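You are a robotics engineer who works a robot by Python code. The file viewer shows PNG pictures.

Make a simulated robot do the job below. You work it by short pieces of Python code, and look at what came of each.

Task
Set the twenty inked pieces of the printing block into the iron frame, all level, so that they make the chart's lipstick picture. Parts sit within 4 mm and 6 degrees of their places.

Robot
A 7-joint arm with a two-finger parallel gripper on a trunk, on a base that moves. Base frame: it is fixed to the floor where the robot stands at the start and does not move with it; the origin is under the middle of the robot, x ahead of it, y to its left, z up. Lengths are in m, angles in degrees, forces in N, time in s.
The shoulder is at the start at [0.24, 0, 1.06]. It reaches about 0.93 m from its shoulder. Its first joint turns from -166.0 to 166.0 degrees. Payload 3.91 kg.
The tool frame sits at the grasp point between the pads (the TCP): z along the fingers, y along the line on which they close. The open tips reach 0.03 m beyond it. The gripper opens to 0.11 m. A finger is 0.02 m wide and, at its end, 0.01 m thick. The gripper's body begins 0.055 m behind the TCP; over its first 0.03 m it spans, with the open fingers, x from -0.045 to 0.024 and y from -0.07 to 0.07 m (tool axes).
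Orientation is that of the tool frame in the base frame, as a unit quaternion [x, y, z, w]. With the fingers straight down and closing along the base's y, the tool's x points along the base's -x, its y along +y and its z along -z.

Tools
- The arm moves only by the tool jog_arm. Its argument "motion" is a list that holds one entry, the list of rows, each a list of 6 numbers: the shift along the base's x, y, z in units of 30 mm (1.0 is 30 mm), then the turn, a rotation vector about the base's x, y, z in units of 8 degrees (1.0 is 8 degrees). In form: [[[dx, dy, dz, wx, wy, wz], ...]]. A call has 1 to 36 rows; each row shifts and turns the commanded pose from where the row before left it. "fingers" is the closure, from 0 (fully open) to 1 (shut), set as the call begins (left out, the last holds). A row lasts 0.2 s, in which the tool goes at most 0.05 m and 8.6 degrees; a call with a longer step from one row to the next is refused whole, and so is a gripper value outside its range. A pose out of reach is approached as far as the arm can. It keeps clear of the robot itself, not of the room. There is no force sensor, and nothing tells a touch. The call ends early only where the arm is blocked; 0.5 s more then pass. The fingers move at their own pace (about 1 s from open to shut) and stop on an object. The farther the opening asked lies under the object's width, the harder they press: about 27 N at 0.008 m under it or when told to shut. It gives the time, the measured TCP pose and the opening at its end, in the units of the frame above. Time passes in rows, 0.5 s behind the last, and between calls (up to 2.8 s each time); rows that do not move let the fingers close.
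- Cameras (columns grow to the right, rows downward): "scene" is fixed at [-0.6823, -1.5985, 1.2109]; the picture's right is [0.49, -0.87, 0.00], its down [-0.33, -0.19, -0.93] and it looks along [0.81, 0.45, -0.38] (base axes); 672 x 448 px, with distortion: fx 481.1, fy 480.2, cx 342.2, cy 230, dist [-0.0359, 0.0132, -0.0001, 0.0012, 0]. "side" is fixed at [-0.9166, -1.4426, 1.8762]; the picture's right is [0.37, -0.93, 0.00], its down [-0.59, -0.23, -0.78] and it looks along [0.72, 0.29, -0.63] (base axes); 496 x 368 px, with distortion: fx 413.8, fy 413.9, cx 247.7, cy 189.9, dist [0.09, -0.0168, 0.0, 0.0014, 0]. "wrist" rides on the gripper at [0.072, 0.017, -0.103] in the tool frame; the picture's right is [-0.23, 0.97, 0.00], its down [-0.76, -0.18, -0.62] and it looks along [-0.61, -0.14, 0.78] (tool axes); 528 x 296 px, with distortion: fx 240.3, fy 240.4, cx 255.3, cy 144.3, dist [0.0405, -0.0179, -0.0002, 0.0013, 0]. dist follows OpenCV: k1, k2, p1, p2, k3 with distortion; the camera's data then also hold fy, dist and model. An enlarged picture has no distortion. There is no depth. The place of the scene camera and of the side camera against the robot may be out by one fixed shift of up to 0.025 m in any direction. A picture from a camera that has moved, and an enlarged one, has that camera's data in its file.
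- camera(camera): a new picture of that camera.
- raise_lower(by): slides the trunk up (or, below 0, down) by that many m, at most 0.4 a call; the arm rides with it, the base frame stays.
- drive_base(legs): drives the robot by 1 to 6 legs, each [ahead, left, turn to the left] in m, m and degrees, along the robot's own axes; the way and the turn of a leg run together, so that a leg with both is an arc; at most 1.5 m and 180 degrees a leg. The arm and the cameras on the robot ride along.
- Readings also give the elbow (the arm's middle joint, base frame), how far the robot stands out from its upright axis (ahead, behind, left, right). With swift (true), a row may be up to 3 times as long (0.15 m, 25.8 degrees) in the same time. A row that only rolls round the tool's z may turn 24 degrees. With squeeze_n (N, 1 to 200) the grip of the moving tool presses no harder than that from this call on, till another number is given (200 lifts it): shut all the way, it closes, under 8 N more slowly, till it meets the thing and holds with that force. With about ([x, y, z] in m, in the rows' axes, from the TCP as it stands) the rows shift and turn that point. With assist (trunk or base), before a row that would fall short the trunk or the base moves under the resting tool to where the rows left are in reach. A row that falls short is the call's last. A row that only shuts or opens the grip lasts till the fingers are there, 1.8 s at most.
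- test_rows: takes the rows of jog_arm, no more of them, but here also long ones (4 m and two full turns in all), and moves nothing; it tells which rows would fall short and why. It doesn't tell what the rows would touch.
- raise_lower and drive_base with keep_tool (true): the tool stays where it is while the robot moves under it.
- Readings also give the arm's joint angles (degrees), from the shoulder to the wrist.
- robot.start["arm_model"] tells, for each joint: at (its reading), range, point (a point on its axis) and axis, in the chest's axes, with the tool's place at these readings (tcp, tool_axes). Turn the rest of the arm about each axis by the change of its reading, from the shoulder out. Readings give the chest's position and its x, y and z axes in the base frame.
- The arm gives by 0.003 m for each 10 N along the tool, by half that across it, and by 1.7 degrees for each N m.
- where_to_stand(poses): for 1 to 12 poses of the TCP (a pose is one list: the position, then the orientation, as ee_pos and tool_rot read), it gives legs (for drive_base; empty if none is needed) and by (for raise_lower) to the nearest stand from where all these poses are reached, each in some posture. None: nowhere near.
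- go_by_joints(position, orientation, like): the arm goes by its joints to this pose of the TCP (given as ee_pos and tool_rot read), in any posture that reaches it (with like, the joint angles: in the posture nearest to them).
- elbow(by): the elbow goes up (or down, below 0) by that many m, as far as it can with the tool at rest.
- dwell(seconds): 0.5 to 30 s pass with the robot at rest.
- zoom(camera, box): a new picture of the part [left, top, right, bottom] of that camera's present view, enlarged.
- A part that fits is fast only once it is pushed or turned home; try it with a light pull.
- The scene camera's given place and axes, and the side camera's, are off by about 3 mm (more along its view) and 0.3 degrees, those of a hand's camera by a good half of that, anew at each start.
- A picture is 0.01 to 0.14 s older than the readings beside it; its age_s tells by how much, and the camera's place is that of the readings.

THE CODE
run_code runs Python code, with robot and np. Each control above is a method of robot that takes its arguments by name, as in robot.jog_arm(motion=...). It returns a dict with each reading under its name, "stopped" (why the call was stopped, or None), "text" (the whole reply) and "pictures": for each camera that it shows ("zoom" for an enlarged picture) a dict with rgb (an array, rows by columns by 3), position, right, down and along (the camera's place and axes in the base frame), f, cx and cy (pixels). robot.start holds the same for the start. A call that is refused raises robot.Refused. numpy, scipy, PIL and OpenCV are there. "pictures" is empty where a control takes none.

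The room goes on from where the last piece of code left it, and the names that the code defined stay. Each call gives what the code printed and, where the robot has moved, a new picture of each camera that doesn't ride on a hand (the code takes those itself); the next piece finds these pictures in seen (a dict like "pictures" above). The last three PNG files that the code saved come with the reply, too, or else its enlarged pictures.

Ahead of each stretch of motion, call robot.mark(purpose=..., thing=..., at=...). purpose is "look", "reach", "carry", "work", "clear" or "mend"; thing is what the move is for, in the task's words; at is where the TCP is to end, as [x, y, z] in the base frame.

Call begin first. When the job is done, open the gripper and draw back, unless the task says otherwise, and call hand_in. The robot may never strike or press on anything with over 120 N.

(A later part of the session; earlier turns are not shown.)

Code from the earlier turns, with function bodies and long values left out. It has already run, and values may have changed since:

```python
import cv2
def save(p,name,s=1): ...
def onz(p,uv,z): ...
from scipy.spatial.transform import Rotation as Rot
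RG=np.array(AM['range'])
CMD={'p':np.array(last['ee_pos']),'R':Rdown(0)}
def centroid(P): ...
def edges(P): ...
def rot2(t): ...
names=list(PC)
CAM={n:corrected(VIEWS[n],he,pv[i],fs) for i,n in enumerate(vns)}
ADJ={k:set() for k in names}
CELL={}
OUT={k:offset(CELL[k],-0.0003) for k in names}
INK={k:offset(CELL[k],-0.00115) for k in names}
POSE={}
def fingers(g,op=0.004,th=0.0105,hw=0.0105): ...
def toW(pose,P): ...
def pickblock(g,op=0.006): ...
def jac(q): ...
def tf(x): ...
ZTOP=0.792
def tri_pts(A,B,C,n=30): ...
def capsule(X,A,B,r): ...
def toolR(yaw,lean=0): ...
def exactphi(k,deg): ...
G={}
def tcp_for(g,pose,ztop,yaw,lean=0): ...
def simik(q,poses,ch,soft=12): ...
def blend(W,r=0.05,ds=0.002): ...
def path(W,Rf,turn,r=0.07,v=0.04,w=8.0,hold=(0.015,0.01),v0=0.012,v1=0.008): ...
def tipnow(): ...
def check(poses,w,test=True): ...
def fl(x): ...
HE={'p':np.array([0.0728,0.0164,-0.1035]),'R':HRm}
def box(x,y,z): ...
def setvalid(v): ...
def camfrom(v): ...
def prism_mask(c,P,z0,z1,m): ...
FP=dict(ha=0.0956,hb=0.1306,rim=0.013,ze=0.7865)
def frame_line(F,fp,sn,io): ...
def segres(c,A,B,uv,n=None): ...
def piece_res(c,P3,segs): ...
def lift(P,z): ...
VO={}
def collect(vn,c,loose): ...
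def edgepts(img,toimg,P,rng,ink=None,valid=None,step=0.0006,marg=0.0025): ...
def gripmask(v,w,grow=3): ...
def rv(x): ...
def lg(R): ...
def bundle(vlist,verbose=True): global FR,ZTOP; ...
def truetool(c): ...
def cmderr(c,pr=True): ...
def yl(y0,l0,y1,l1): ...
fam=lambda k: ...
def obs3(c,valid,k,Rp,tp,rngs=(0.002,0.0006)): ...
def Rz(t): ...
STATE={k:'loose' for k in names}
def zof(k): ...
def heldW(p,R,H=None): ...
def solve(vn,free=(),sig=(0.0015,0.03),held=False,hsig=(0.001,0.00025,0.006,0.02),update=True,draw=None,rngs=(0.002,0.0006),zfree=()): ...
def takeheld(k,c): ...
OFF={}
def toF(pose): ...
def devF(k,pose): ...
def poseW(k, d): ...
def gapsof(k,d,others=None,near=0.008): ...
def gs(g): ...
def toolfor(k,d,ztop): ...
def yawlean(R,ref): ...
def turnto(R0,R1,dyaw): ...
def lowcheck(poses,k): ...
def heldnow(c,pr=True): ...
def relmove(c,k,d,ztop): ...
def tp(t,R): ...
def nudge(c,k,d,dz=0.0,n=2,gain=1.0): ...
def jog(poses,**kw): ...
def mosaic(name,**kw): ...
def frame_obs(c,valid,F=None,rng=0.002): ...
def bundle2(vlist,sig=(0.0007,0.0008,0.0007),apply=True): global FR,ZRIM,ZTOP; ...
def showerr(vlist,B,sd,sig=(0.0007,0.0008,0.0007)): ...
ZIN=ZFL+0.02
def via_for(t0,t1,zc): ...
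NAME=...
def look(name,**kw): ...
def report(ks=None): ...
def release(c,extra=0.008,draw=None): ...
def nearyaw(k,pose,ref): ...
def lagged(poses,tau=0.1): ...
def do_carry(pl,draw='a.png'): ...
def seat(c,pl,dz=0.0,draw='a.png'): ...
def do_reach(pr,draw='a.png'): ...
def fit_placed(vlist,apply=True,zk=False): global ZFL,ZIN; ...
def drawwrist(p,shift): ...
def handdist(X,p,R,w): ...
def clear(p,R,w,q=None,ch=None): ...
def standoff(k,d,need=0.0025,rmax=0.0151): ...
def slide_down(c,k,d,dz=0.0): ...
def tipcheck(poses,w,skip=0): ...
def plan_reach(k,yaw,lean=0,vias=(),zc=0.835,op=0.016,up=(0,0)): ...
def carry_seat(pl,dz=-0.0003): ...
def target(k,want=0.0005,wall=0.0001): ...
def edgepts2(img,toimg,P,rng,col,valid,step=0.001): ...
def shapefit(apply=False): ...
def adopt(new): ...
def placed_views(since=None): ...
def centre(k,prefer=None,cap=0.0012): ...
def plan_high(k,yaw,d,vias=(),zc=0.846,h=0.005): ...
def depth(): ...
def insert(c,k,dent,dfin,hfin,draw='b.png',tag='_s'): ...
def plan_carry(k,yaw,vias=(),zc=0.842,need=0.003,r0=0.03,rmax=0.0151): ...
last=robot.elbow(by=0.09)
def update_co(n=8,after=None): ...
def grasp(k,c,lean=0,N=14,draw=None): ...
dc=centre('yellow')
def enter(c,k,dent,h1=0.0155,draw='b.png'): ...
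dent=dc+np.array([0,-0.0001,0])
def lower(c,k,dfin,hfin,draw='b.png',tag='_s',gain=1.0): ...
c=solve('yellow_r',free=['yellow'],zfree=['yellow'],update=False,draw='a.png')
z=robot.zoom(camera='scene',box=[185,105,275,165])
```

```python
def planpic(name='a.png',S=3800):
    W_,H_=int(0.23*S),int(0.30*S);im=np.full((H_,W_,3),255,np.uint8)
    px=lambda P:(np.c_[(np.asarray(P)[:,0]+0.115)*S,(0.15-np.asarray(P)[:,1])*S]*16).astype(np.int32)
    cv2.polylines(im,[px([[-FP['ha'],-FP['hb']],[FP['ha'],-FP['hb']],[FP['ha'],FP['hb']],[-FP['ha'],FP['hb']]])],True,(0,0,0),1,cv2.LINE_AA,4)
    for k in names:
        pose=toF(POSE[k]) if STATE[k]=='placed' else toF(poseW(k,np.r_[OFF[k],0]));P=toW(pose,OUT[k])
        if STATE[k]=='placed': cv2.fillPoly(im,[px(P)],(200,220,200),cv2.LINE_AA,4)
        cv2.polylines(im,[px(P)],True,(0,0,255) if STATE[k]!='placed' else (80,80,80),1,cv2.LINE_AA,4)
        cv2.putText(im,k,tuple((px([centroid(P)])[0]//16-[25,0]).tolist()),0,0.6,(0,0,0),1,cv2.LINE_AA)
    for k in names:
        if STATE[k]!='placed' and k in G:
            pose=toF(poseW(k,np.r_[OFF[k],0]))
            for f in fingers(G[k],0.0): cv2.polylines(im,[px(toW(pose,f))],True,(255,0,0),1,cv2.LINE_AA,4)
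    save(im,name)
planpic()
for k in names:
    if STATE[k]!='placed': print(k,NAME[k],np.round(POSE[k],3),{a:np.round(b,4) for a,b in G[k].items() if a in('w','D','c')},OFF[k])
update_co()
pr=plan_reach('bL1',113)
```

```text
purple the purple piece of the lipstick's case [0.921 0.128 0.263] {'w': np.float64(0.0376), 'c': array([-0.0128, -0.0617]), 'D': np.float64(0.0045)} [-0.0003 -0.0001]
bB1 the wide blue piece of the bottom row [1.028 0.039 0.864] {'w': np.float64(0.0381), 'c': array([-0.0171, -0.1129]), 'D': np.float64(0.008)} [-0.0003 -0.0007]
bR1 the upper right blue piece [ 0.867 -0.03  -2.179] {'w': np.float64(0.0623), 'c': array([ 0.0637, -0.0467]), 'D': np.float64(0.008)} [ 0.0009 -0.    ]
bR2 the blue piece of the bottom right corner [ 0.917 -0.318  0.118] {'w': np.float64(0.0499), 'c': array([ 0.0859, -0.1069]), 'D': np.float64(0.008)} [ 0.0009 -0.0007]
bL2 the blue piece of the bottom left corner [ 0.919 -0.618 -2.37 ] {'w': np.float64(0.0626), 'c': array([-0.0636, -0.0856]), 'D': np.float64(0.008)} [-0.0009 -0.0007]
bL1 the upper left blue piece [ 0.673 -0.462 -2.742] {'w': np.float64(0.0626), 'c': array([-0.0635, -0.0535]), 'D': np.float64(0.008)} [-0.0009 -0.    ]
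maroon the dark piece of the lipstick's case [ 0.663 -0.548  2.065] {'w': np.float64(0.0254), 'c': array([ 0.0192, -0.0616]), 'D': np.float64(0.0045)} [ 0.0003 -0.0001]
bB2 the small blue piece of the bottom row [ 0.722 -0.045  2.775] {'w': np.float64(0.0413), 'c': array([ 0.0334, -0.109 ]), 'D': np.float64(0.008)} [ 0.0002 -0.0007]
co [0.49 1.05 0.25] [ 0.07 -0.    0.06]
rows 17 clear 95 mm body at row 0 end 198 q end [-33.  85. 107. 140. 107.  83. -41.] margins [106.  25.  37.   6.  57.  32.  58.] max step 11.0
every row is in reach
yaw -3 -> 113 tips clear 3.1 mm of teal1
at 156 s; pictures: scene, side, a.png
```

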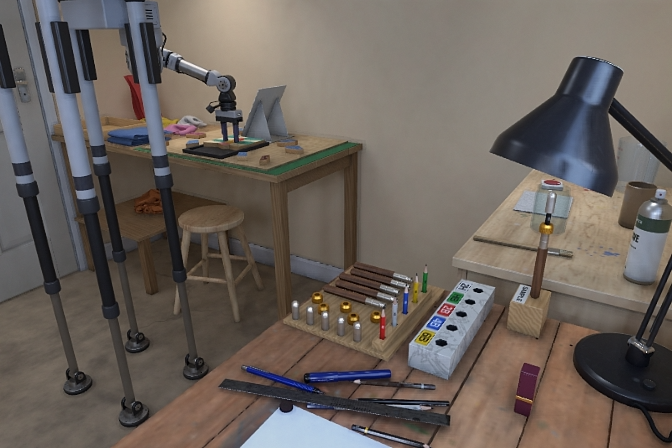

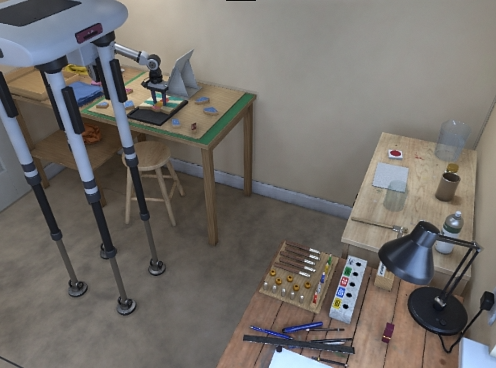

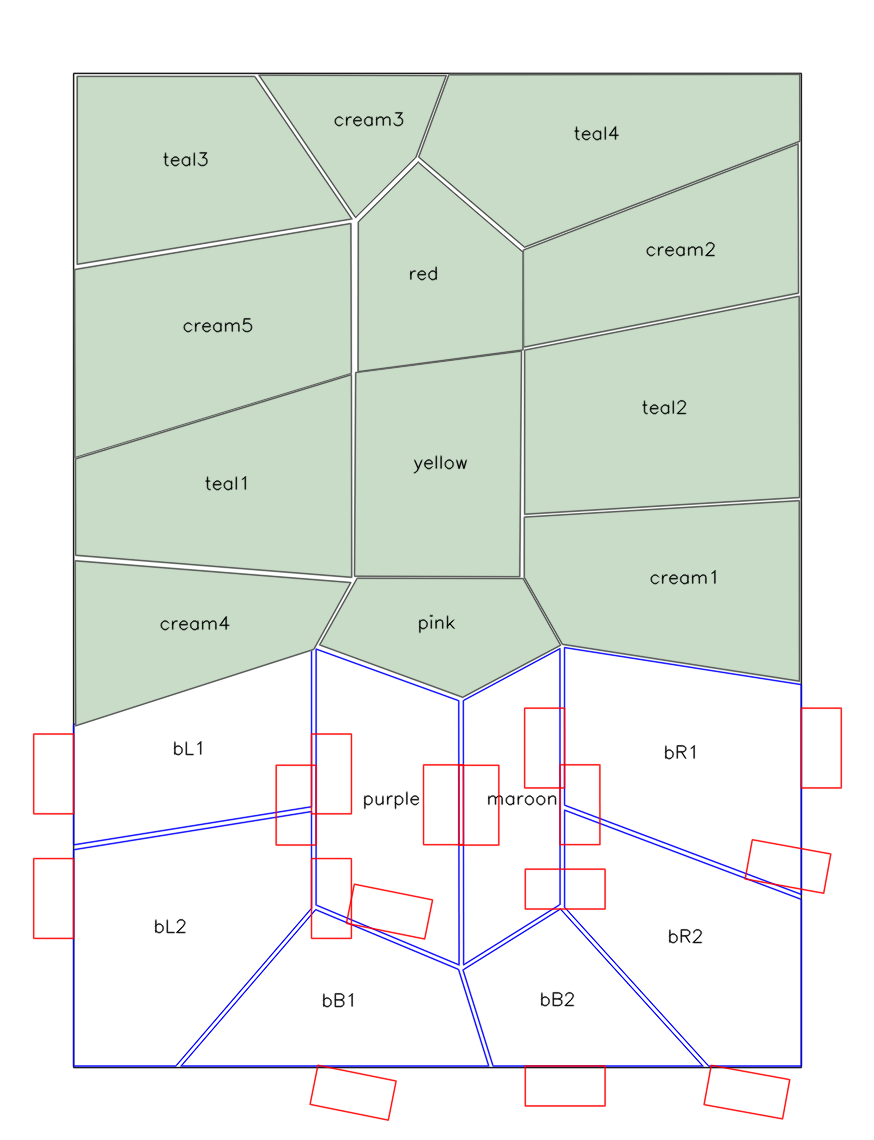

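```python
def simseq(seq,dx,dy=0.0):
    ch=np.array(last['chest position'])+[dx,dy,0];q=np.array(last['joint angles']);t0=tipnow();y0=CMD['yaw']
    # settle the posture first
    q=simik(q,[(CMD['p']+[dx,dy,0.03],CMD['R'])],ch)[-1]
    t0=t0+[dx,dy,0.03]
    for k,yp,yq,v1,v2 in seq:
        g=G[k];yp=nearyaw(k,POSE[k],yp);pw=poseW(k,np.r_[OFF[k],0]);yq=nearyaw(k,pw,yq)
        for nm,t1,y1,vs in(('pick',np.r_[toW(POSE[k],g['c']),ZTOP-g['D']],yp,v1),('place',np.r_[toW(pw,g['c']),ZIN-g['D']],yq,v2)):
            W=[t0,np.r_[t0[:2],0.842]]+[np.r_[v_,0.842] for v_ in vs]+[np.r_[t1[:2],0.842],t1]
            P=path(W,yl(y0,0,y1,0),abs(y1-y0),r=[0.026]+[0.06]*len(vs)+[0.02],hold=(0.028,0.02));Q=simik(q,P,ch)
            cl=[clear(p,R,g['w']+0.016,q_,ch) for (p,R),q_ in zip(P,Q)];i=int(np.argmin([c_[0] for c_ in cl]));marg=np.minimum(Q-RG[:,0],RG[:,1]-Q).min(0)
            print(f'{k:7s}{nm:6s}yaw {y1:5.0f} rows {len(P)} clear {cl[i][0]*1e3:4.0f} {cl[i][1]:10s} q',np.round(Q[-1]),'marg',np.round(marg))
            q=Q[-1];t0=t1;y0=y1
SEQ=[('bL1',113,178,(),()),('bL2',134,178,(),()),('bB1',218,76,[(0.9,-0.06)],[(0.9,-0.08)]),('bB2',159,268,(),()),('bR2',176,77,[(0.87,-0.40)],[(0.87,-0.40)]),('bR1',145,178,(),()),('purple',105,-2,(),()),('maroon',28,178,(),())]
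for dx in (0,-0.05):
    print('dx',dx);simseq(SEQ,dx)
```

```text
dx 0
bL1    pick  yaw   113 rows 17 clear  100 body       q [-32.  85. 112. 138. 110.  79. -41.] marg [106.  24.  35.   6.  54.  35.  59.]
bL1    place yaw   178 rows 12 clear  119 cam        q [-78.  88. 113. 138. 108.  76. -60.] marg [ 85.  31.  34.   2.  56.  32. 112.]
bL2    pick  yaw   134 rows 15 clear   78 cam        q [-12.  83. 101.  94.  98.  79. -37.] marg [ 85.  32.  37.   7.  59.  31. 111.]
bL2    place yaw   178 rows 15 clear   85 body       q [-82.  89. 115. 143. 111.  76. -62.] marg [ 81.  31.  32.   1.  53.  31. 109.]
bB1    pick  yaw   218 rows 15 clear   46 wall       q [-43.  83. 100.  58.  91.  78. -53.] marg [ 81.  31.  35.   2.  56.  33. 110.]
bB1    place yaw    76 rows 21 clear   46 wall       q [-74.  91. 119. 149. 114.  74.  26.] marg [ 86.  29.  28.  -4.  50.  33. 118.]
bB2    pick  yaw   159 rows 14 clear  172 body       q [-106.   93.  113.  124.  101.   70.    2.] marg [ 56.  26.  32.  -4.  53.  39. 146.]
bB2    place yaw   268 rows 17 clear  169 fing       q [ -71.   70.  113.  148.  120.   95. -167.] marg [56. 27. 34. -4. 44. 20.  3.]
bR2    pick  yaw   176 rows 15 clear    6 fore       q [-21.  75.  91.  81. 105.  86. -57.] marg [92. 45. 38. -3. 47. 12.  5.]
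bR2    place yaw    77 rows 16 clear   14 fore       q [-53.  82. 114. 146. 115.  84.   7.] marg [111.  41.  33.  -1.  49.  24. 114.]
bR1    pick  yaw   145 rows 12 clear  128 body       q [-90.  83. 108. 129. 107.  80.  -6.] marg [ 73.  36.  36.  -2.  53.  28. 165.]
bR1    place yaw   178 rows 11 clear  106 cam        q [-58.  75. 107. 137. 113.  90. -79.] marg [73. 38. 40.  7. 51. 22. 93.]
purple pick  yaw   105 rows 14 clear   79 cam        q [-78.  83. 101.  94.  98.  79.  58.] marg [83. 37. 43.  8. 54. 22. 93.]
purple place yaw    -2 rows 17 clear  107 fing       q [-71.  87. 112. 141. 110.  78. 110.] marg [81. 34. 35.  4. 54. 32. 62.]
maroon pick  yaw    28 rows 12 clear  147 fore       q [-14.  75. 103. 125. 110.  89.  39.] marg [93. 34. 38.  3. 54. 23. 62.]
maroon place yaw   178 rows 22 clear  121 cam        q [-72.  65. 106. 141. 118.  99. -68.] marg [ 92.  47.  41.   3.  46.  13. 104.]
dx -0.05
bL1    pick  yaw   113 rows 17 clear  148 body       q [-33.  87. 111. 131. 106.  76. -33.] marg [106.  24.  36.  13.  58.  37.  59.]
bL1    place yaw   178 rows 12 clear  119 cam        q [-72.  90. 111. 130. 104.  74. -57.] marg [ 91.  30.  36.  10.  60.  35. 115.]
bL2    pick  yaw   134 rows 15 clear   78 cam        q [-10.  84. 102.  83.  95.  78. -29.] marg [ 91.  31.  39.  15.  63.  33. 115.]
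bL2    place yaw   178 rows 15 clear   85 body       q [-76.  90. 113. 135. 106.  74. -59.] marg [ 87.  30.  34.  10.  58.  33. 113.]
bB1    pick  yaw   218 rows 15 clear   46 wall       q [-29.  82.  99.  32.  86.  78. -41.] marg [ 87.  30.  37.  10.  61.  33. 112.]
bB1    place yaw    76 rows 21 clear   46 wall       q [-70.  92. 115. 141. 109.  73.  30.] marg [ 91.  29.  32.   4.  55.  33. 130.]
bB2    pick  yaw   159 rows 14 clear  172 body       q [-98.  92. 111. 118.  98.  70.   1.] marg [ 64.  27.  35.   4.  58.  39. 142.]
bB2    place yaw   268 rows 17 clear  169 fing       q [ -65.   77.  110.  140.  113.   87. -165.] marg [64. 28. 37.  4. 51. 28.  6.]
bR2    pick  yaw   176 rows 15 clear   25 fore       q [-15.  79.  94.  67.  98.  82. -49.] marg [99. 41. 41.  5. 53. 22.  7.]
bR2    place yaw    77 rows 16 clear   32 fore       q [-51.  85. 111. 138. 109.  80.  13.] marg [112.  37.  36.   7.  55.  28. 122.]
bR1    pick  yaw   145 rows 12 clear  128 body       q [-82.  86. 108. 120. 103.  77.  -5.] marg [ 81.  34.  39.   6.  57.  32. 159.]
bR1    place yaw   178 rows 11 clear  106 cam        q [-54.  80. 106. 129. 108.  84. -75.] marg [81. 35. 41. 15. 56. 28. 97.]
purple pick  yaw   105 rows 14 clear   79 cam        q [-70.  84. 102.  83.  94.  78.  61.] marg [91. 35. 44. 16. 59. 28. 97.]
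purple place yaw    -2 rows 17 clear  107 fing       q [-66.  88. 110. 133. 105.  77. 114.] marg [89. 33. 37. 13. 59. 34. 58.]
maroon pick  yaw    28 rows 12 clear  182 body       q [-15.  79. 103. 119. 106.  84.  46.] marg [98. 33. 40. 11. 58. 27. 58.]
maroon place yaw   178 rows 22 clear  121 cam        q [-65.  72. 103. 133. 112.  93. -66.] marg [ 99.  43.  44.  12.  52.  20. 105.]
at 156 s; pictures: none, as the robot has not moved
```

```python
k='bL1';g=G[k];yaw=nearyaw(k,POSE[k],113);t1=np.r_[toW(POSE[k],g['c'])+[0.05,0],ZTOP+0.030];t0=tipnow();zc=0.835
W=[t0,np.r_[t0[:2],zc-0.005],np.r_[t1[:2],zc],t1]
poses=path(W,turnto(CMD['R'],toolR(yaw,0),yaw-CMD['yaw']),abs(yaw-CMD['yaw']),r=[0.026,0.015],hold=(0.028,0.004),v1=0.008)
cl,ok=check(poses,g['w']+0.016);tc=min(tipcheck(P_,w_) for P_ in(poses,lagged(poses)) for w_ in(last['gripper_width'],g['w']+0.016));print(tc)
assert ok and cl>0.006 and tc[0]>0.0012
robot.mark(purpose='reach',thing=NAME[k],at=fl(tcp_for(g,POSE[k],ZTOP,yaw,0)[0]))
jog(poses,fingers=1-(g['w']+0.016)/0.11);CMD['yaw']=yaw
before=dict(last)
last=robot.drive_base(legs=[[-0.05,0,0]]);print(last['text'])
pb,pa=np.array(before['ee_pos']),np.array(last['ee_pos']);print('tcp moved',pa-pb,'chest moved',np.array(last['chest position'])-before['chest position'])
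Rb,Ra=Rot.from_quat(before['tool_rot']).as_matrix(),Rot.from_quat(last['tool_rot']).as_matrix();print('rot',np.degrees(lg(Ra@Rb.T)))
```

```text
rows 17 clear 95 mm body at row 0 end 174 q end [-34.  88. 105. 133. 102.  80. -33.] margins [106.  25.  37.  13.  62.  34.  58.] max step 10.0
every row is in reach
(np.float64(0.003008556151297248), 'teal1')
t 159.6 n 17 p [ 0.7618 -0.3866  0.8496] err mm [ 0.7  1.3 -0.6] deg [0.41 0.   0.2 ] w 0.0787 q [-34.7, 85.4, 106.1, 132.3, 104.4, 81.7, -32.4] elb [0.7825, -0.0336, 1.1173] ch [0.3714, -0.2087, 1.1555] None
t: 160.8
ee_pos: [0.7108, -0.3853, 0.8506]
tool_rot: [0.833, -0.553, -0.001, 0.0]
gripper_width: 0.0787
joint angles: [-35.0, 85.4, 106.0, 132.4, 104.2, 81.5, -32.0]
elbow: [0.7352, -0.0279, 1.1177]
trunk travel left (down, up): [-0.67, 0.012]
robot x, y, heading: [0.1773, -0.2092, -0.3]
stands out: [0.62, 0.34, 0.34, 0.34]
chest position: [0.3204, -0.2072, 1.1559]
chest axes: [[1.0, 0.0011, 0.0008], [-0.0011, 1.0, 0.0], [-0.0008, 0.0, 1.0]]
tcp moved [-0.051   0.0013  0.001 ] chest moved [-0.051   0.0015  0.0004]
rot [-0.3502  0.0948 -0.2541]
at 161 s; pictures: scene, side
```

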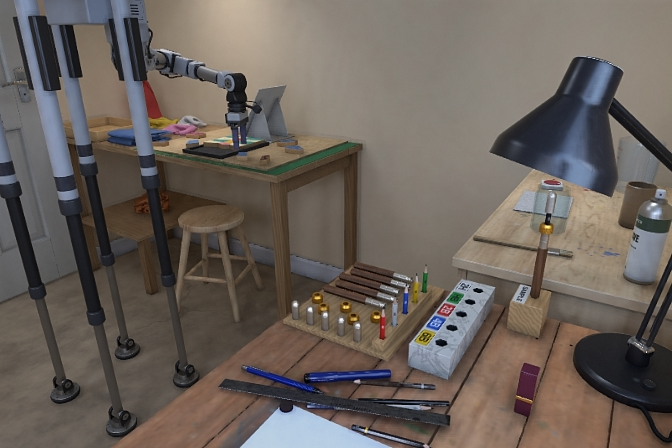

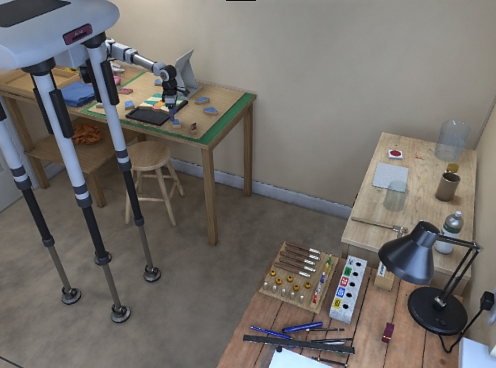

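```python
CMD['p']=CMD['p']+[-0.051,0.001,0.0002]
print(CMD['p'])
c=look('bL1_h',free=['bL1'],draw='a.png');cmderr(c)
```

```text
[ 0.7101 -0.3869  0.8504]
bL1_h cam d [ 0.3  -0.46 -0.4 ] sd [0.26 0.31 0.23] [-0.02 -0.   -0.03] | yellow:2(0.4) cream1:1(0.2) cream2:3(0.3) teal4:3(0.4) teal2:4(0.6) bL1:4(0.8) red:3(0.6) bottomin:1(0.1) bottomout:1(0.1)
   bL1 moved mm [0.02 0.1 ] deg -0.03 bias -0.08 dz 0.00 sd [0.14 0.28]
tip true-cmd mm [ 0.68  1.05 -0.24] rot deg [0.08 0.01 0.04]
at 161 s; pictures: a.png
```

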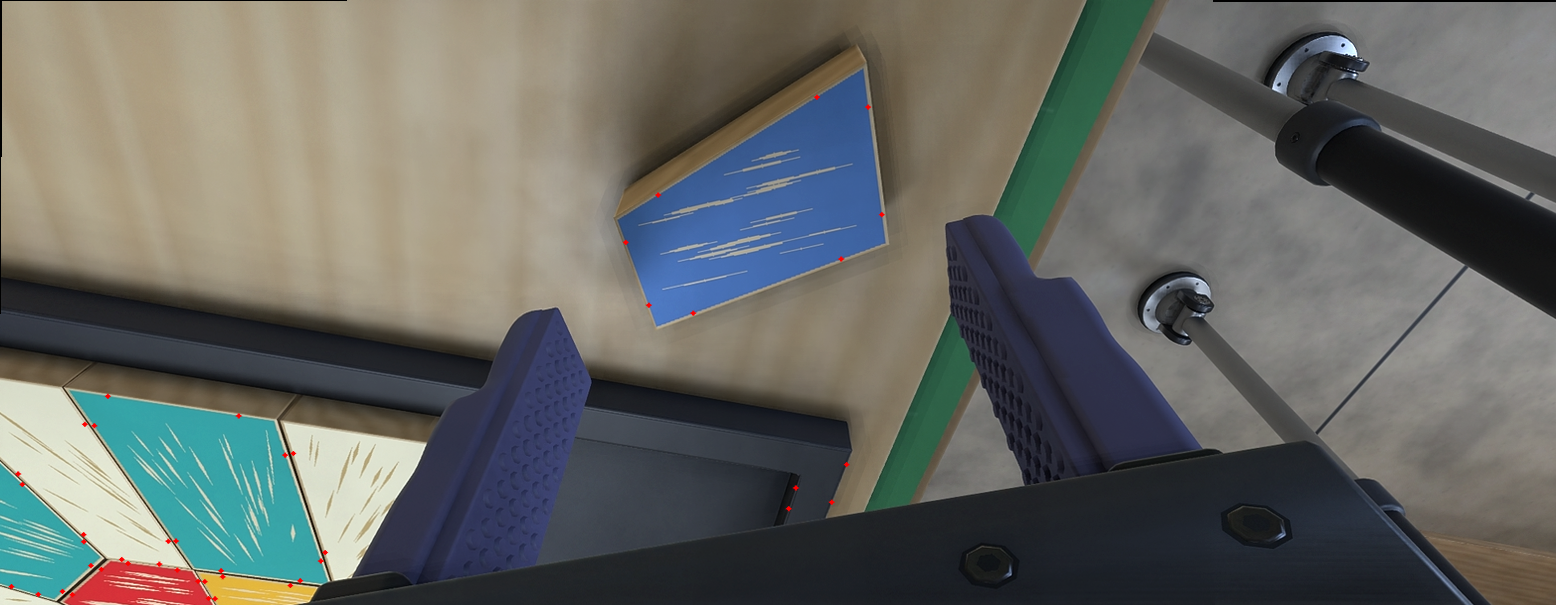

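```python
c=grasp('bL1',c,draw='a.png')
pl=plan_carry('bL1',178);print(pl['ok'])
```

```text
finger room 78.3 mm to maroon
t 163.8 n 1 p [ 0.7116 -0.3898  0.812 ] err mm [ 1.1 -0.9  0.2] deg [ 0.06  0.1  -0.03] w 0.0617 q [-33.8, 82.8, 111.0, 129.7, 109.2, 78.9, -31.9] elb [0.7349, -0.037, 1.0978] ch [0.3207, -0.2071, 1.1558] None
width read 61.7, piece 62.6
bL1_g cam d [-0.09  0.19  0.06] sd [0.34 0.39 0.33] [0.01 0.01 0.01] | cream1:1(0.0) teal2:3(0.2) bL1:3(0.4)
   bL1 moved mm [-0.27 -0.13] deg 0.02 bias -0.06 dz -0.00 sd [0.36 0.35]
tip true-cmd mm [ 0.91 -0.65  0.27] rot deg [0.02 0.09 0.02]
grip depth mm 8.10 grip centre off mm [-1.68 -0.05  0.  ]
bL1 target [-0.62 -0.92] 0.08 L:0.27 pink:2.39 cream4:0.44 | standoff [ 3.2 -2.4] gap 3.5
rows 13 clear 120 mm cam at row 12 end 120 q end [-73.  85. 110. 130. 107.  78. -57.] margins [ 90.  36.  37.  11.  57.  32. 115.] max step 5.0
every row is in reach
held piece clear 3.5 mm of pink
held piece clear 3.5 mm of pink
fingers over []
True
at 164 s; pictures: scene, side, a.png
```

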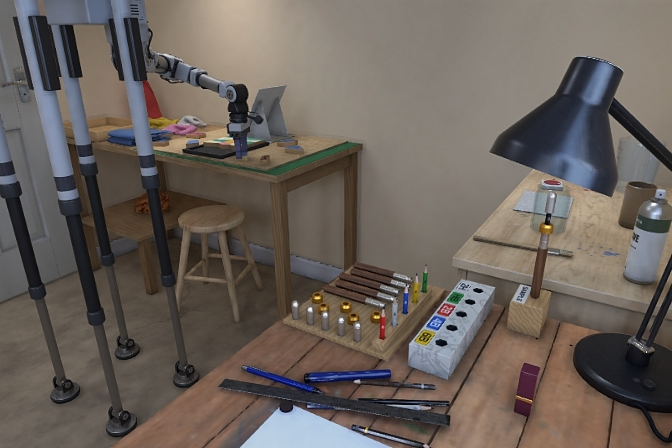

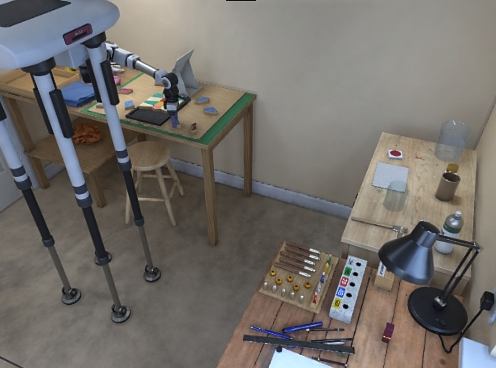

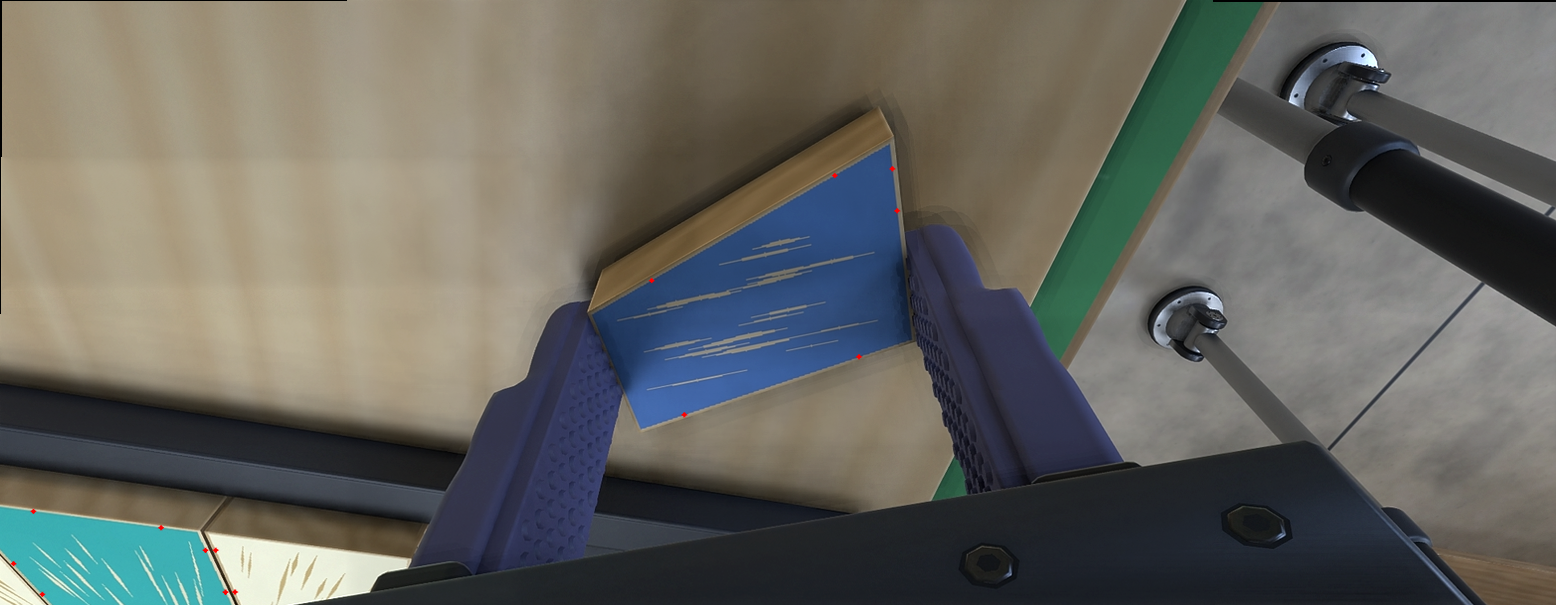

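```python
HE['co']=np.array([0.0006,0.0001,0.0002])
pl=plan_carry('bL1',178)
def carry_seat2(pl,d,dz=-0.0003):
    c=do_carry(pl);k=pl['k'];d0,h,tl=heldnow(c,False);g=gapsof(k,d0,near=0.02)
    if pl['low'] and min(g.values())>0.0008 and np.abs(tl).max()<1.5 and len(VO[k+'_p']['h'])>=2:
        slide_down(c,k,d,dz);c=look(k+'_s',held=True,free=[j for j in ADJ[k] if STATE[j]=='placed'],sig=(0.0007,0.008),draw='b.png');cmderr(c);heldnow(c);return c
    print('NOT seated');return c
c=carry_seat2(pl,np.array([-0.0005,0.0002,0.0]))
report(['cream4','teal1','pink'])
```

```text
bL1 target [-0.62 -0.92] 0.08 L:0.27 pink:2.39 cream4:0.44 | standoff [ 3.2 -2.4] gap 3.5
rows 13 clear 121 mm cam at row 12 end 121 q end [-73.  85. 110. 130. 107.  78. -57.] margins [ 90.  36.  37.  11.  57.  32. 115.] max step 5.0
every row is in reach
held piece clear 3.7 mm of rim
held piece clear 3.7 mm of rim
fingers over []
t 166.8 n 13 p [ 0.7659 -0.1556  0.8202] err mm [ 1.6  1.6 -0.8] deg [ 0.03 -0.05 -0.17] w 0.0616 q [-73.2, 85.7, 109.8, 129.4, 106.2, 77.5, -56.2] elb [0.5551, 0.1261, 1.1155] ch [0.3202, -0.2081, 1.1503] None
bL1_p cam d [ 0.5  -0.34 -0.08] sd [0.19 0.16 0.15] [-0.04 -0.   -0.02] | bR1:4(0.7) pink:3(0.2) bB2:1(0.1) cream4:3(0.1) held:3(0.4) rightin:1(0.0) leftin:1(0.7) leftout:1(0.8) bottomout:1(0.2)
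  in-hand change mm [-0.   -0.01 -0.02] deg [ 0.04 -0.04  0.03] sd [0.12 0.15 0.24] bias -0.06
tip true-cmd mm [ 1.91  1.26 -1.11] rot deg [ 0.03 -0.07 -0.26]
  held bL1 dev a,b mm [ 1.45 -2.04] deg -0.21 above seat mm 1.68 tilt [-0.08 -0.11] gaps L:2.26 pink:2.71 cream4:1.98
move mm [ 2.3   1.86 -1.97] deg [0.08 0.11 0.21]
t 167.6 n 3 p [ 0.7677 -0.1544  0.8193] err mm [1.  1.  0.3] deg [-0.06 -0.27  0.08] w 0.0616 q [-73.2, 85.6, 109.8, 129.0, 106.2, 77.5, -56.3] elb [0.5554, 0.1256, 1.111] ch [0.3201, -0.2081, 1.1503] None
bL1_s cam d [ 0.45 -0.15 -0.35] sd [0.2  0.17 0.15] [-0.03  0.   -0.05] | bR1:4(0.6) pink:3(0.2) teal1:1(0.2) bB2:1(0.1) cream4:3(0.1) held:3(0.3) rightin:1(0.0) leftin:1(0.8) leftout:1(0.6)
  in-hand change mm [ 0.   -0.01 -0.02] deg [ 0.04 -0.04  0.02] sd [0.12 0.15 0.24] bias -0.05
   cream4 moved mm [0.32 0.04] deg 0.12 bias 0.02 dz -0.00 sd [0.18 0.11]
tip true-cmd mm [ 1.56  0.58 -0.04] rot deg [-0.06 -0.24  0.04]
  held bL1 dev a,b mm [ 0.17 -0.15] deg 0.32 above seat mm 0.76 tilt [-0.13 -0.2 ] gaps L:1.02 pink:1.15 cream4:0.24
  cream4  dev [-0.55 -0.69] deg 0.27 L:0.27 yellow:1.41 pink:1.01 teal1:1.07
  teal1   dev [-0.41 -0.1 ] deg 0.12 L:0.48 yellow:0.75 pink:1.34 cream5:0.31 cream4:1.07 red:1.68
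  pink    dev [0.4  0.16] deg -0.17 yellow:0.57 cream1:0.60 teal1:1.34 cream4:1.01
at 168 s; pictures: scene, side, a.png, b.png
```

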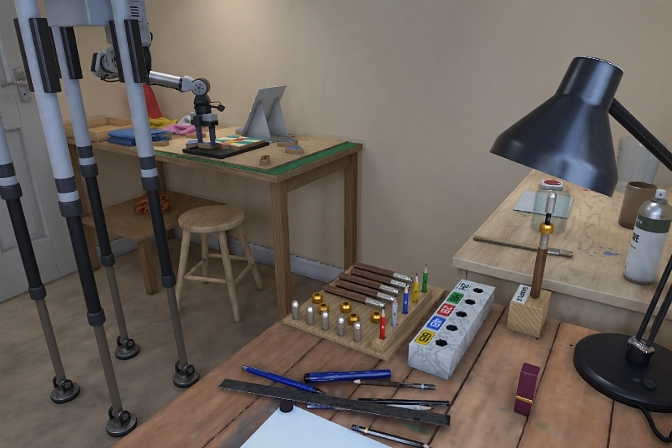

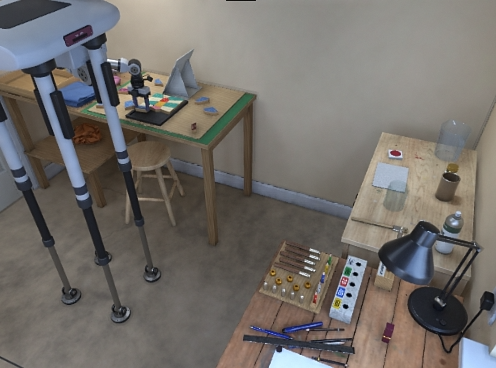

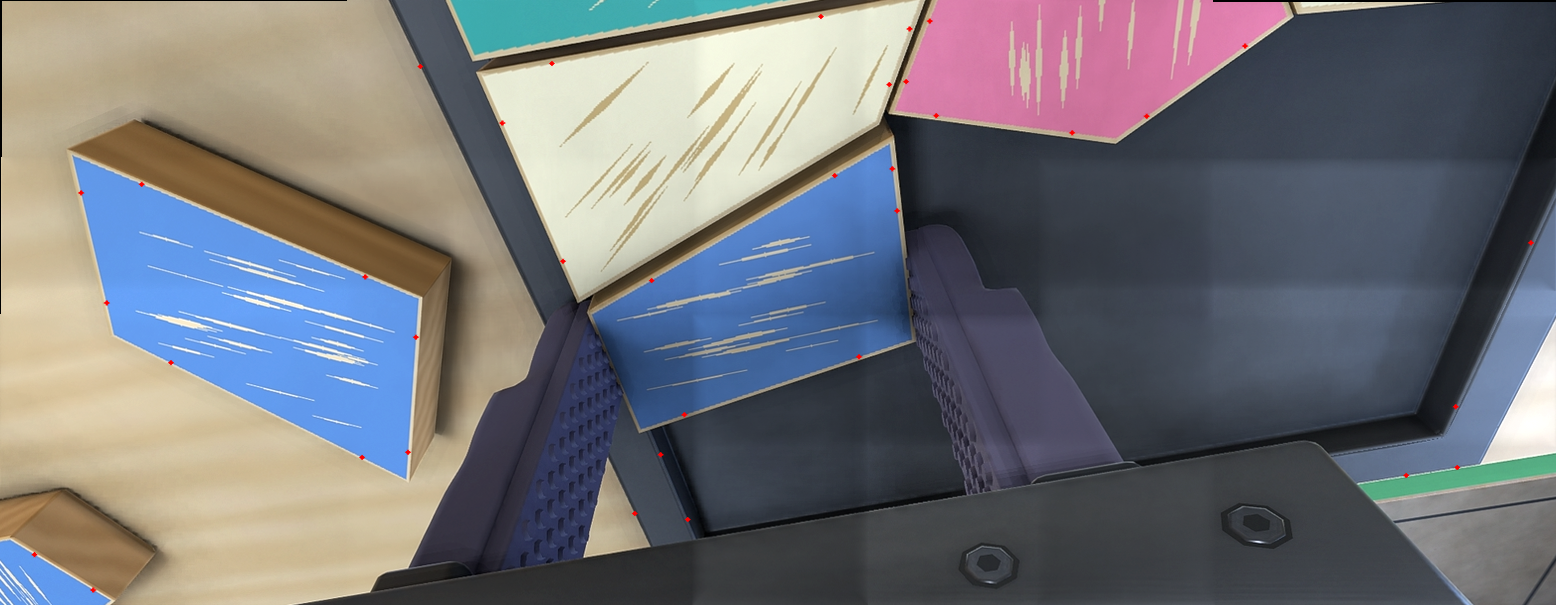

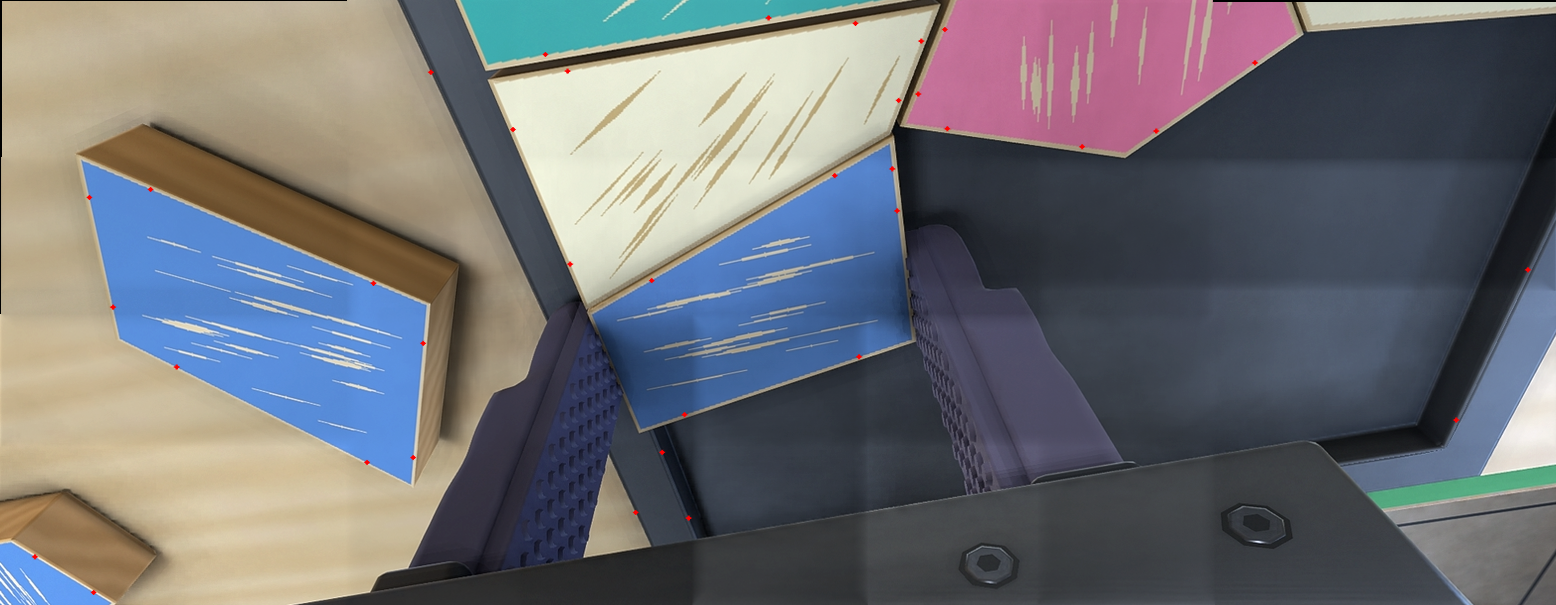

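```python
nudge(c,'bL1',np.array([-0.0007,-0.0001,0.001]),dz=-0.0001)
c=look('bL1_s2',held=True,free=['cream4'],sig=(0.0005,0.008));cmderr(c);d,h,tl=heldnow(c)
if h<0.0009:
    c=release(c,draw='a.png');report(['cream4'])
    update_co(after='bL1_h')
    pr=plan_reach('bL2',134);print(pr['ok'])
```

```text
move mm [ 0.06  0.9  -0.84] deg [ 0.13  0.2  -0.26]
t 168.2 n 2 p [ 0.7685 -0.1546  0.8184] err mm [ 1.6 -0.1  0.2] deg [-0.06  0.21 -0.23] w 0.0616 q [-72.9, 85.7, 109.9, 128.5, 105.7, 77.7, -55.6] elb [0.5532, 0.1228, 1.1155] ch [0.3201, -0.2082, 1.1504] None
bL1_s2 cam d [-0.17  0.2  -0.64] sd [0.2  0.16 0.16] [ 0.01 -0.01 -0.02] | bR1:4(0.6) pink:3(0.2) bB2:1(0.1) cream4:3(0.1) held:3(0.3) rightin:1(0.1) leftin:1(0.9) leftout:1(0.6) bottomin:1(0.4)
  in-hand change mm [ 0.   -0.02 -0.02] deg [ 0.03 -0.04  0.02] sd [0.12 0.15 0.24] bias -0.05
   cream4 moved mm [ 0.13 -0.01] deg 0.03 bias 0.01 dz -0.00 sd [0.17 0.11]
tip true-cmd mm [ 1.09  0.45 -0.44] rot deg [ 0.01  0.19 -0.2 ]
  held bL1 dev a,b mm [-0.54 -0.53] deg -0.16 above seat mm -0.54 tilt [0.03 0.39] gaps L:0.30 pink:2.00 cream4:0.32
opened 0.0707 t 169.1
bL1_r cam d [-0.02  0.21 -0.59] sd [0.18 0.16 0.15] [-0.    0.01 -0.05] | bR1:4(0.6) pink:3(0.2) bL1:4(0.7) bB2:1(0.1) cream4:4(0.2) rightin:1(0.0) leftin:1(0.9) leftout:1(0.7) bottomin:1(0.2)
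   bL1 moved mm [0.3  0.03] deg -0.04 bias -0.12 dz -0.00 sd [0.15 0.1 ]
  bL1     dev [-0.58 -0.23] deg -0.19 L:0.24 pink:1.77 cream4:0.03
  cream4  dev [-0.56 -0.53] deg 0.29 L:0.25 yellow:1.24 pink:1.00 teal1:0.90 bL1:0.03
co [ 1.17  0.56 -0.36] [ 0.03  0.   -0.04]
rows 14 clear 74 mm body at row 6 end 121 q end [-10.  83.  98.  84.  96.  82. -29.] margins [ 91.  36.  39.  17.  60.  32. 116.] max step 6.0
every row is in reach
yaw 178 -> 134 tips clear 3.4 mm of bL1
True
at 169 s; pictures: scene, side, a.png
```

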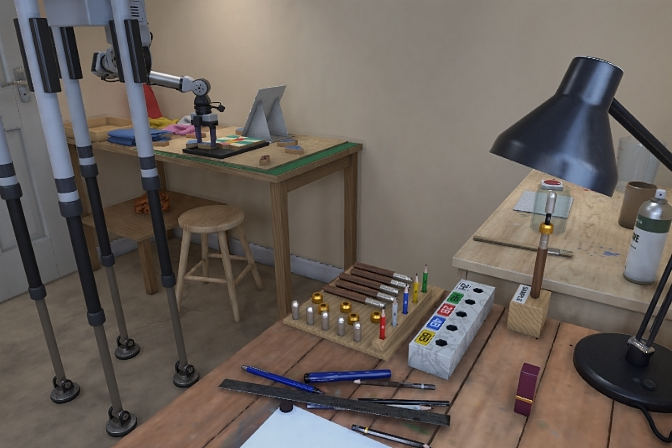

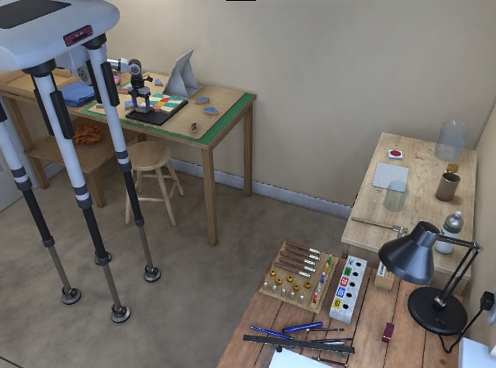

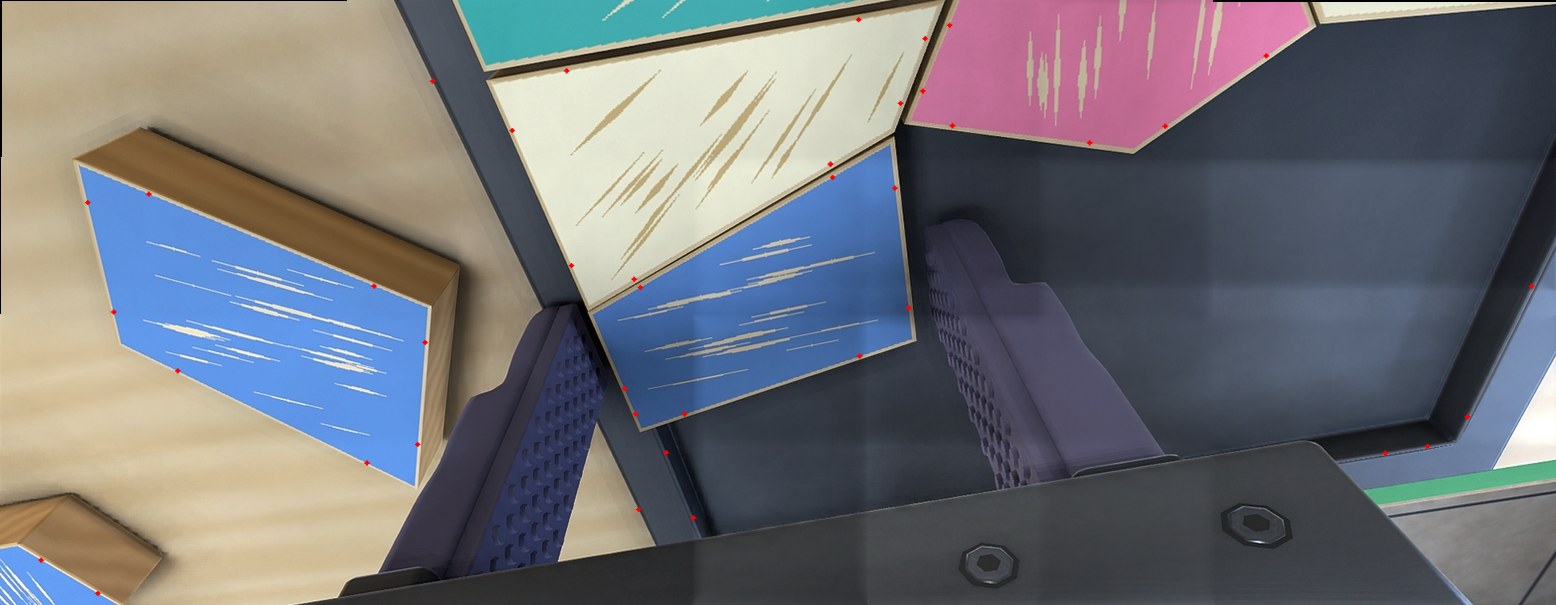

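```python
c=do_reach(pr)
assert len(VO['bL2_h']['p']['bL2'])>=3
c=grasp('bL2',c,draw='b.png')
pl=plan_carry('bL2',178);print(pl['ok'])
```

```text
t 172.3 n 14 p [ 0.9063 -0.5134  0.8411] err mm [ 1.5 -1.3  0.9] deg [-0.02  0.26  0.25] w 0.0786 q [-10.0, 83.5, 98.4, 83.6, 95.4, 81.1, -28.8] elb [0.7756, -0.1792, 1.1059] ch [0.321, -0.2084, 1.151] None
bL2_h cam d [ 0.12  0.03 -0.28] sd [0.33 0.38 0.36] [-0.01 -0.02 -0.02] | bR2:4(0.6) bL2:5(1.6)
   bL2 moved mm [-0.18 -0.29] deg -0.03 bias 0.11 dz 0.00 sd [0.34 0.31]
tip true-cmd mm [ 1.41 -0.8   0.53] rot deg [-0.02  0.22  0.2 ]
finger room 69.5 mm to bR2
t 174.8 n 1 p [ 0.9057 -0.5131  0.8123] err mm [ 2.4 -0.8  0.5] deg [0.04 0.11 0.29] w 0.0616 q [-9.7, 80.4, 99.4, 82.3, 98.2, 79.6, -28.5] elb [0.7761, -0.1811, 1.0856] ch [0.319, -0.2085, 1.1523] None
width read 61.6, piece 62.6
bL2_g cam d [-0.34  0.32 -0.39] sd [0.33 0.4  0.33] [ 0.   -0.    0.01] | bR2:5(0.8) bL2:4(1.6)
   bL2 moved mm [0.5 0. ] deg 0.23 bias 0.09 dz 0.00 sd [0.34 0.33]
tip true-cmd mm [ 1.79 -0.35 -0.18] rot deg [0.04 0.11 0.27]
grip depth mm 8.54 grip centre off mm [-0.15 -0.2   0.  ]
bL2 target [-0.8 -0.7] 0.00 L:0.09 B:0.41 bL1:0.94 | standoff [15.  1.] gap 1.5
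rows 15 clear 91 mm body at row 6 end 148 q end [-75.  85. 112. 135. 109.  78. -61.] margins [ 89.  35.  35.  10.  55.  31. 111.] max step 8.0
every row is in reach
held piece clear 0.3 mm of rim
held piece clear 0.3 mm of rim
fingers over []
False
at 175 s; pictures: scene, side, a.png, b.png
```

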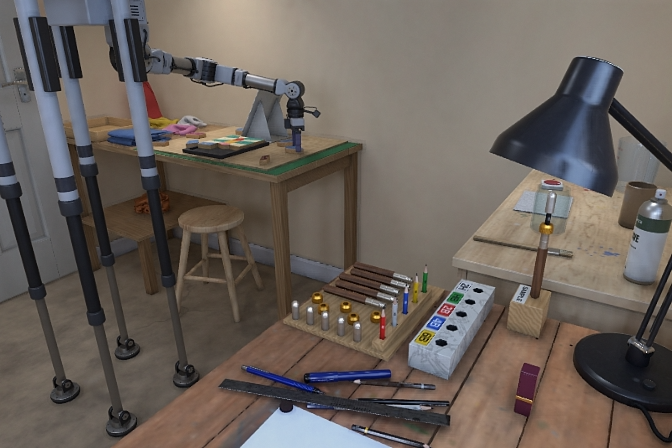

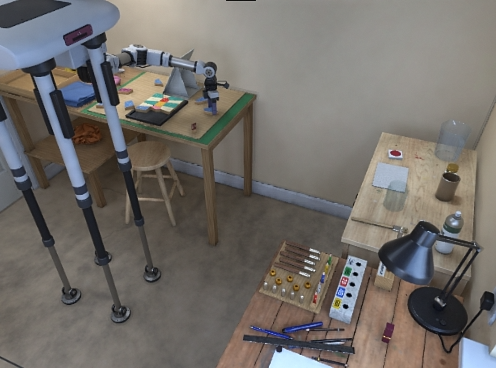

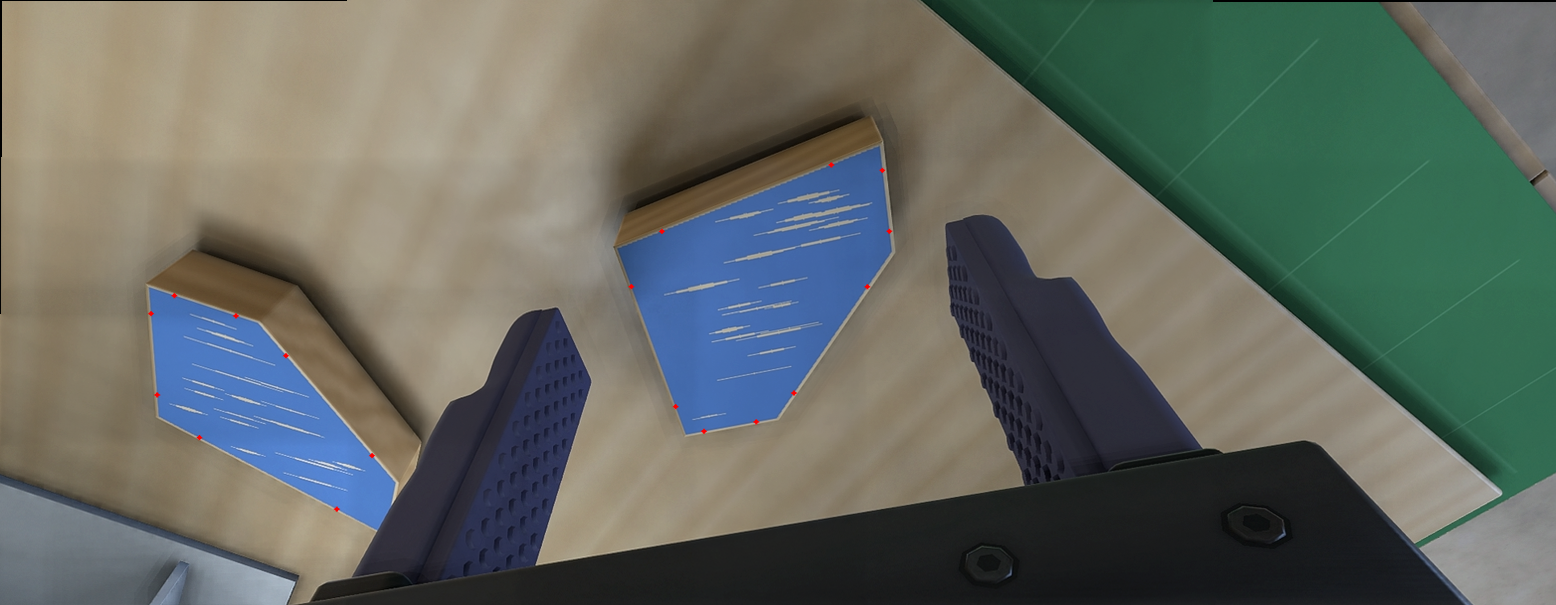

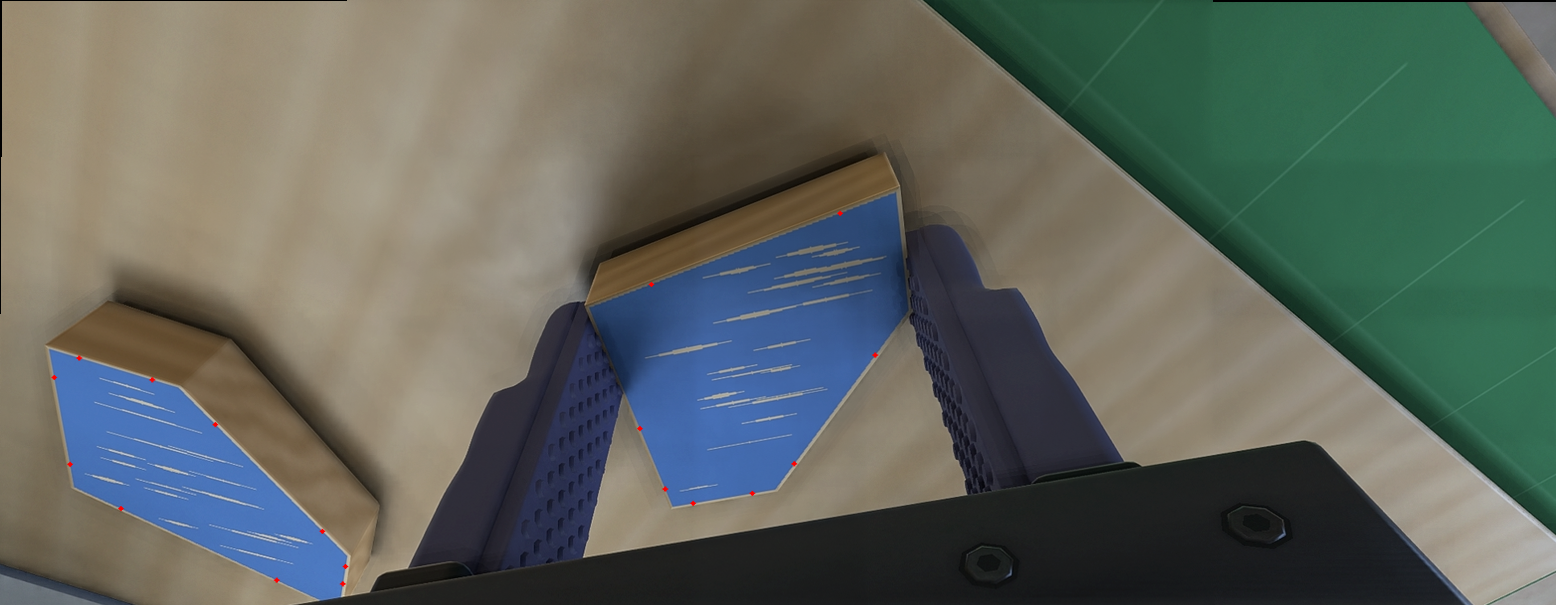

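```python
def edgeres(vn,k):
    c_=CAM[vn];o_=VO[vn];ps=o_['pose'][k];d,n,L=edges(INK[k])
    for i,uv in o_['p'][k].items():
        X=(onz(c_,uv,o_['z'][k])[:,:2]-ps[:2])@rot2(ps[2]);print(vn,k,i,'s',np.round((X-INK[k][i])@d[i]*1e3,1),'off',np.round((X-INK[k][i])@n[i]*1e3,2))
edgeres('bL2_h','bL2');edgeres('bL2_g','bL2')
new=shapefit()
print(np.round((new['bL2']-CELL['bL2'])*1e3,2))
```

```text
bL2_h bL2 0 s [ 5.1 19.8] off [0.33 0.38]
bL2_h bL2 1 s [ 9. 44.] off [0.03 0.03]
bL2_h bL2 2 s [ 5. 19.] off [0.08 0.12]
bL2_h bL2 3 s [10.4 50.3] off [0.09 0.31]
bL2_h bL2 4 s [ 9.4 45.8] off [-0.02  0.07]
bL2_g bL2 0 s [ 5.1 19.8] off [0.29 0.34]
bL2_g bL2 1 s [ 8.7 42.3] off [-0.01  0.03]
bL2_g bL2 3 s [10.1 47.9] off [0.03 0.27]
bL2_g bL2 4 s [30.7 49.6] off [-0.02  0.06]
shape chi2/dof 0.35 -> 0.09 196 obs; walls [-0.    0.07] {'yellow': np.float64(-0.11), 'purple': np.float64(-0.06), 'cream': np.float64(0.06), 'blue': np.float64(-0.01), 'pink': np.float64(0.01), 'teal': np.float64(-0.05), 'maroon': np.float64(0.0), 'red': np.float64(-0.04)}
{'yellow': 0.21, 'purple': 0.11, 'cream1': 0.38, 'bB1': 0.24, 'cream3': 0.17, 'cream2': 0.09, 'bR1': 0.34, 'pink': 0.17, 'bR2': 0.34, 'cream5': 0.16, 'teal1': 0.15, 'teal4': 0.08, 'teal3': 0.07, 'bL2': 0.54, 'teal2': 0.38, 'bL1': 0.54, 'maroon': 0.27, 'bB2': 0.28, 'cream4': 0.21, 'red': 0.16}
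[[ 0.   -0.07]
 [-0.24 -0.07]
 [ 0.04  0.3 ]
 [ 0.03  0.25]
 [ 0.    0.54]]
at 175 s; pictures: none, as the robot has not moved
```

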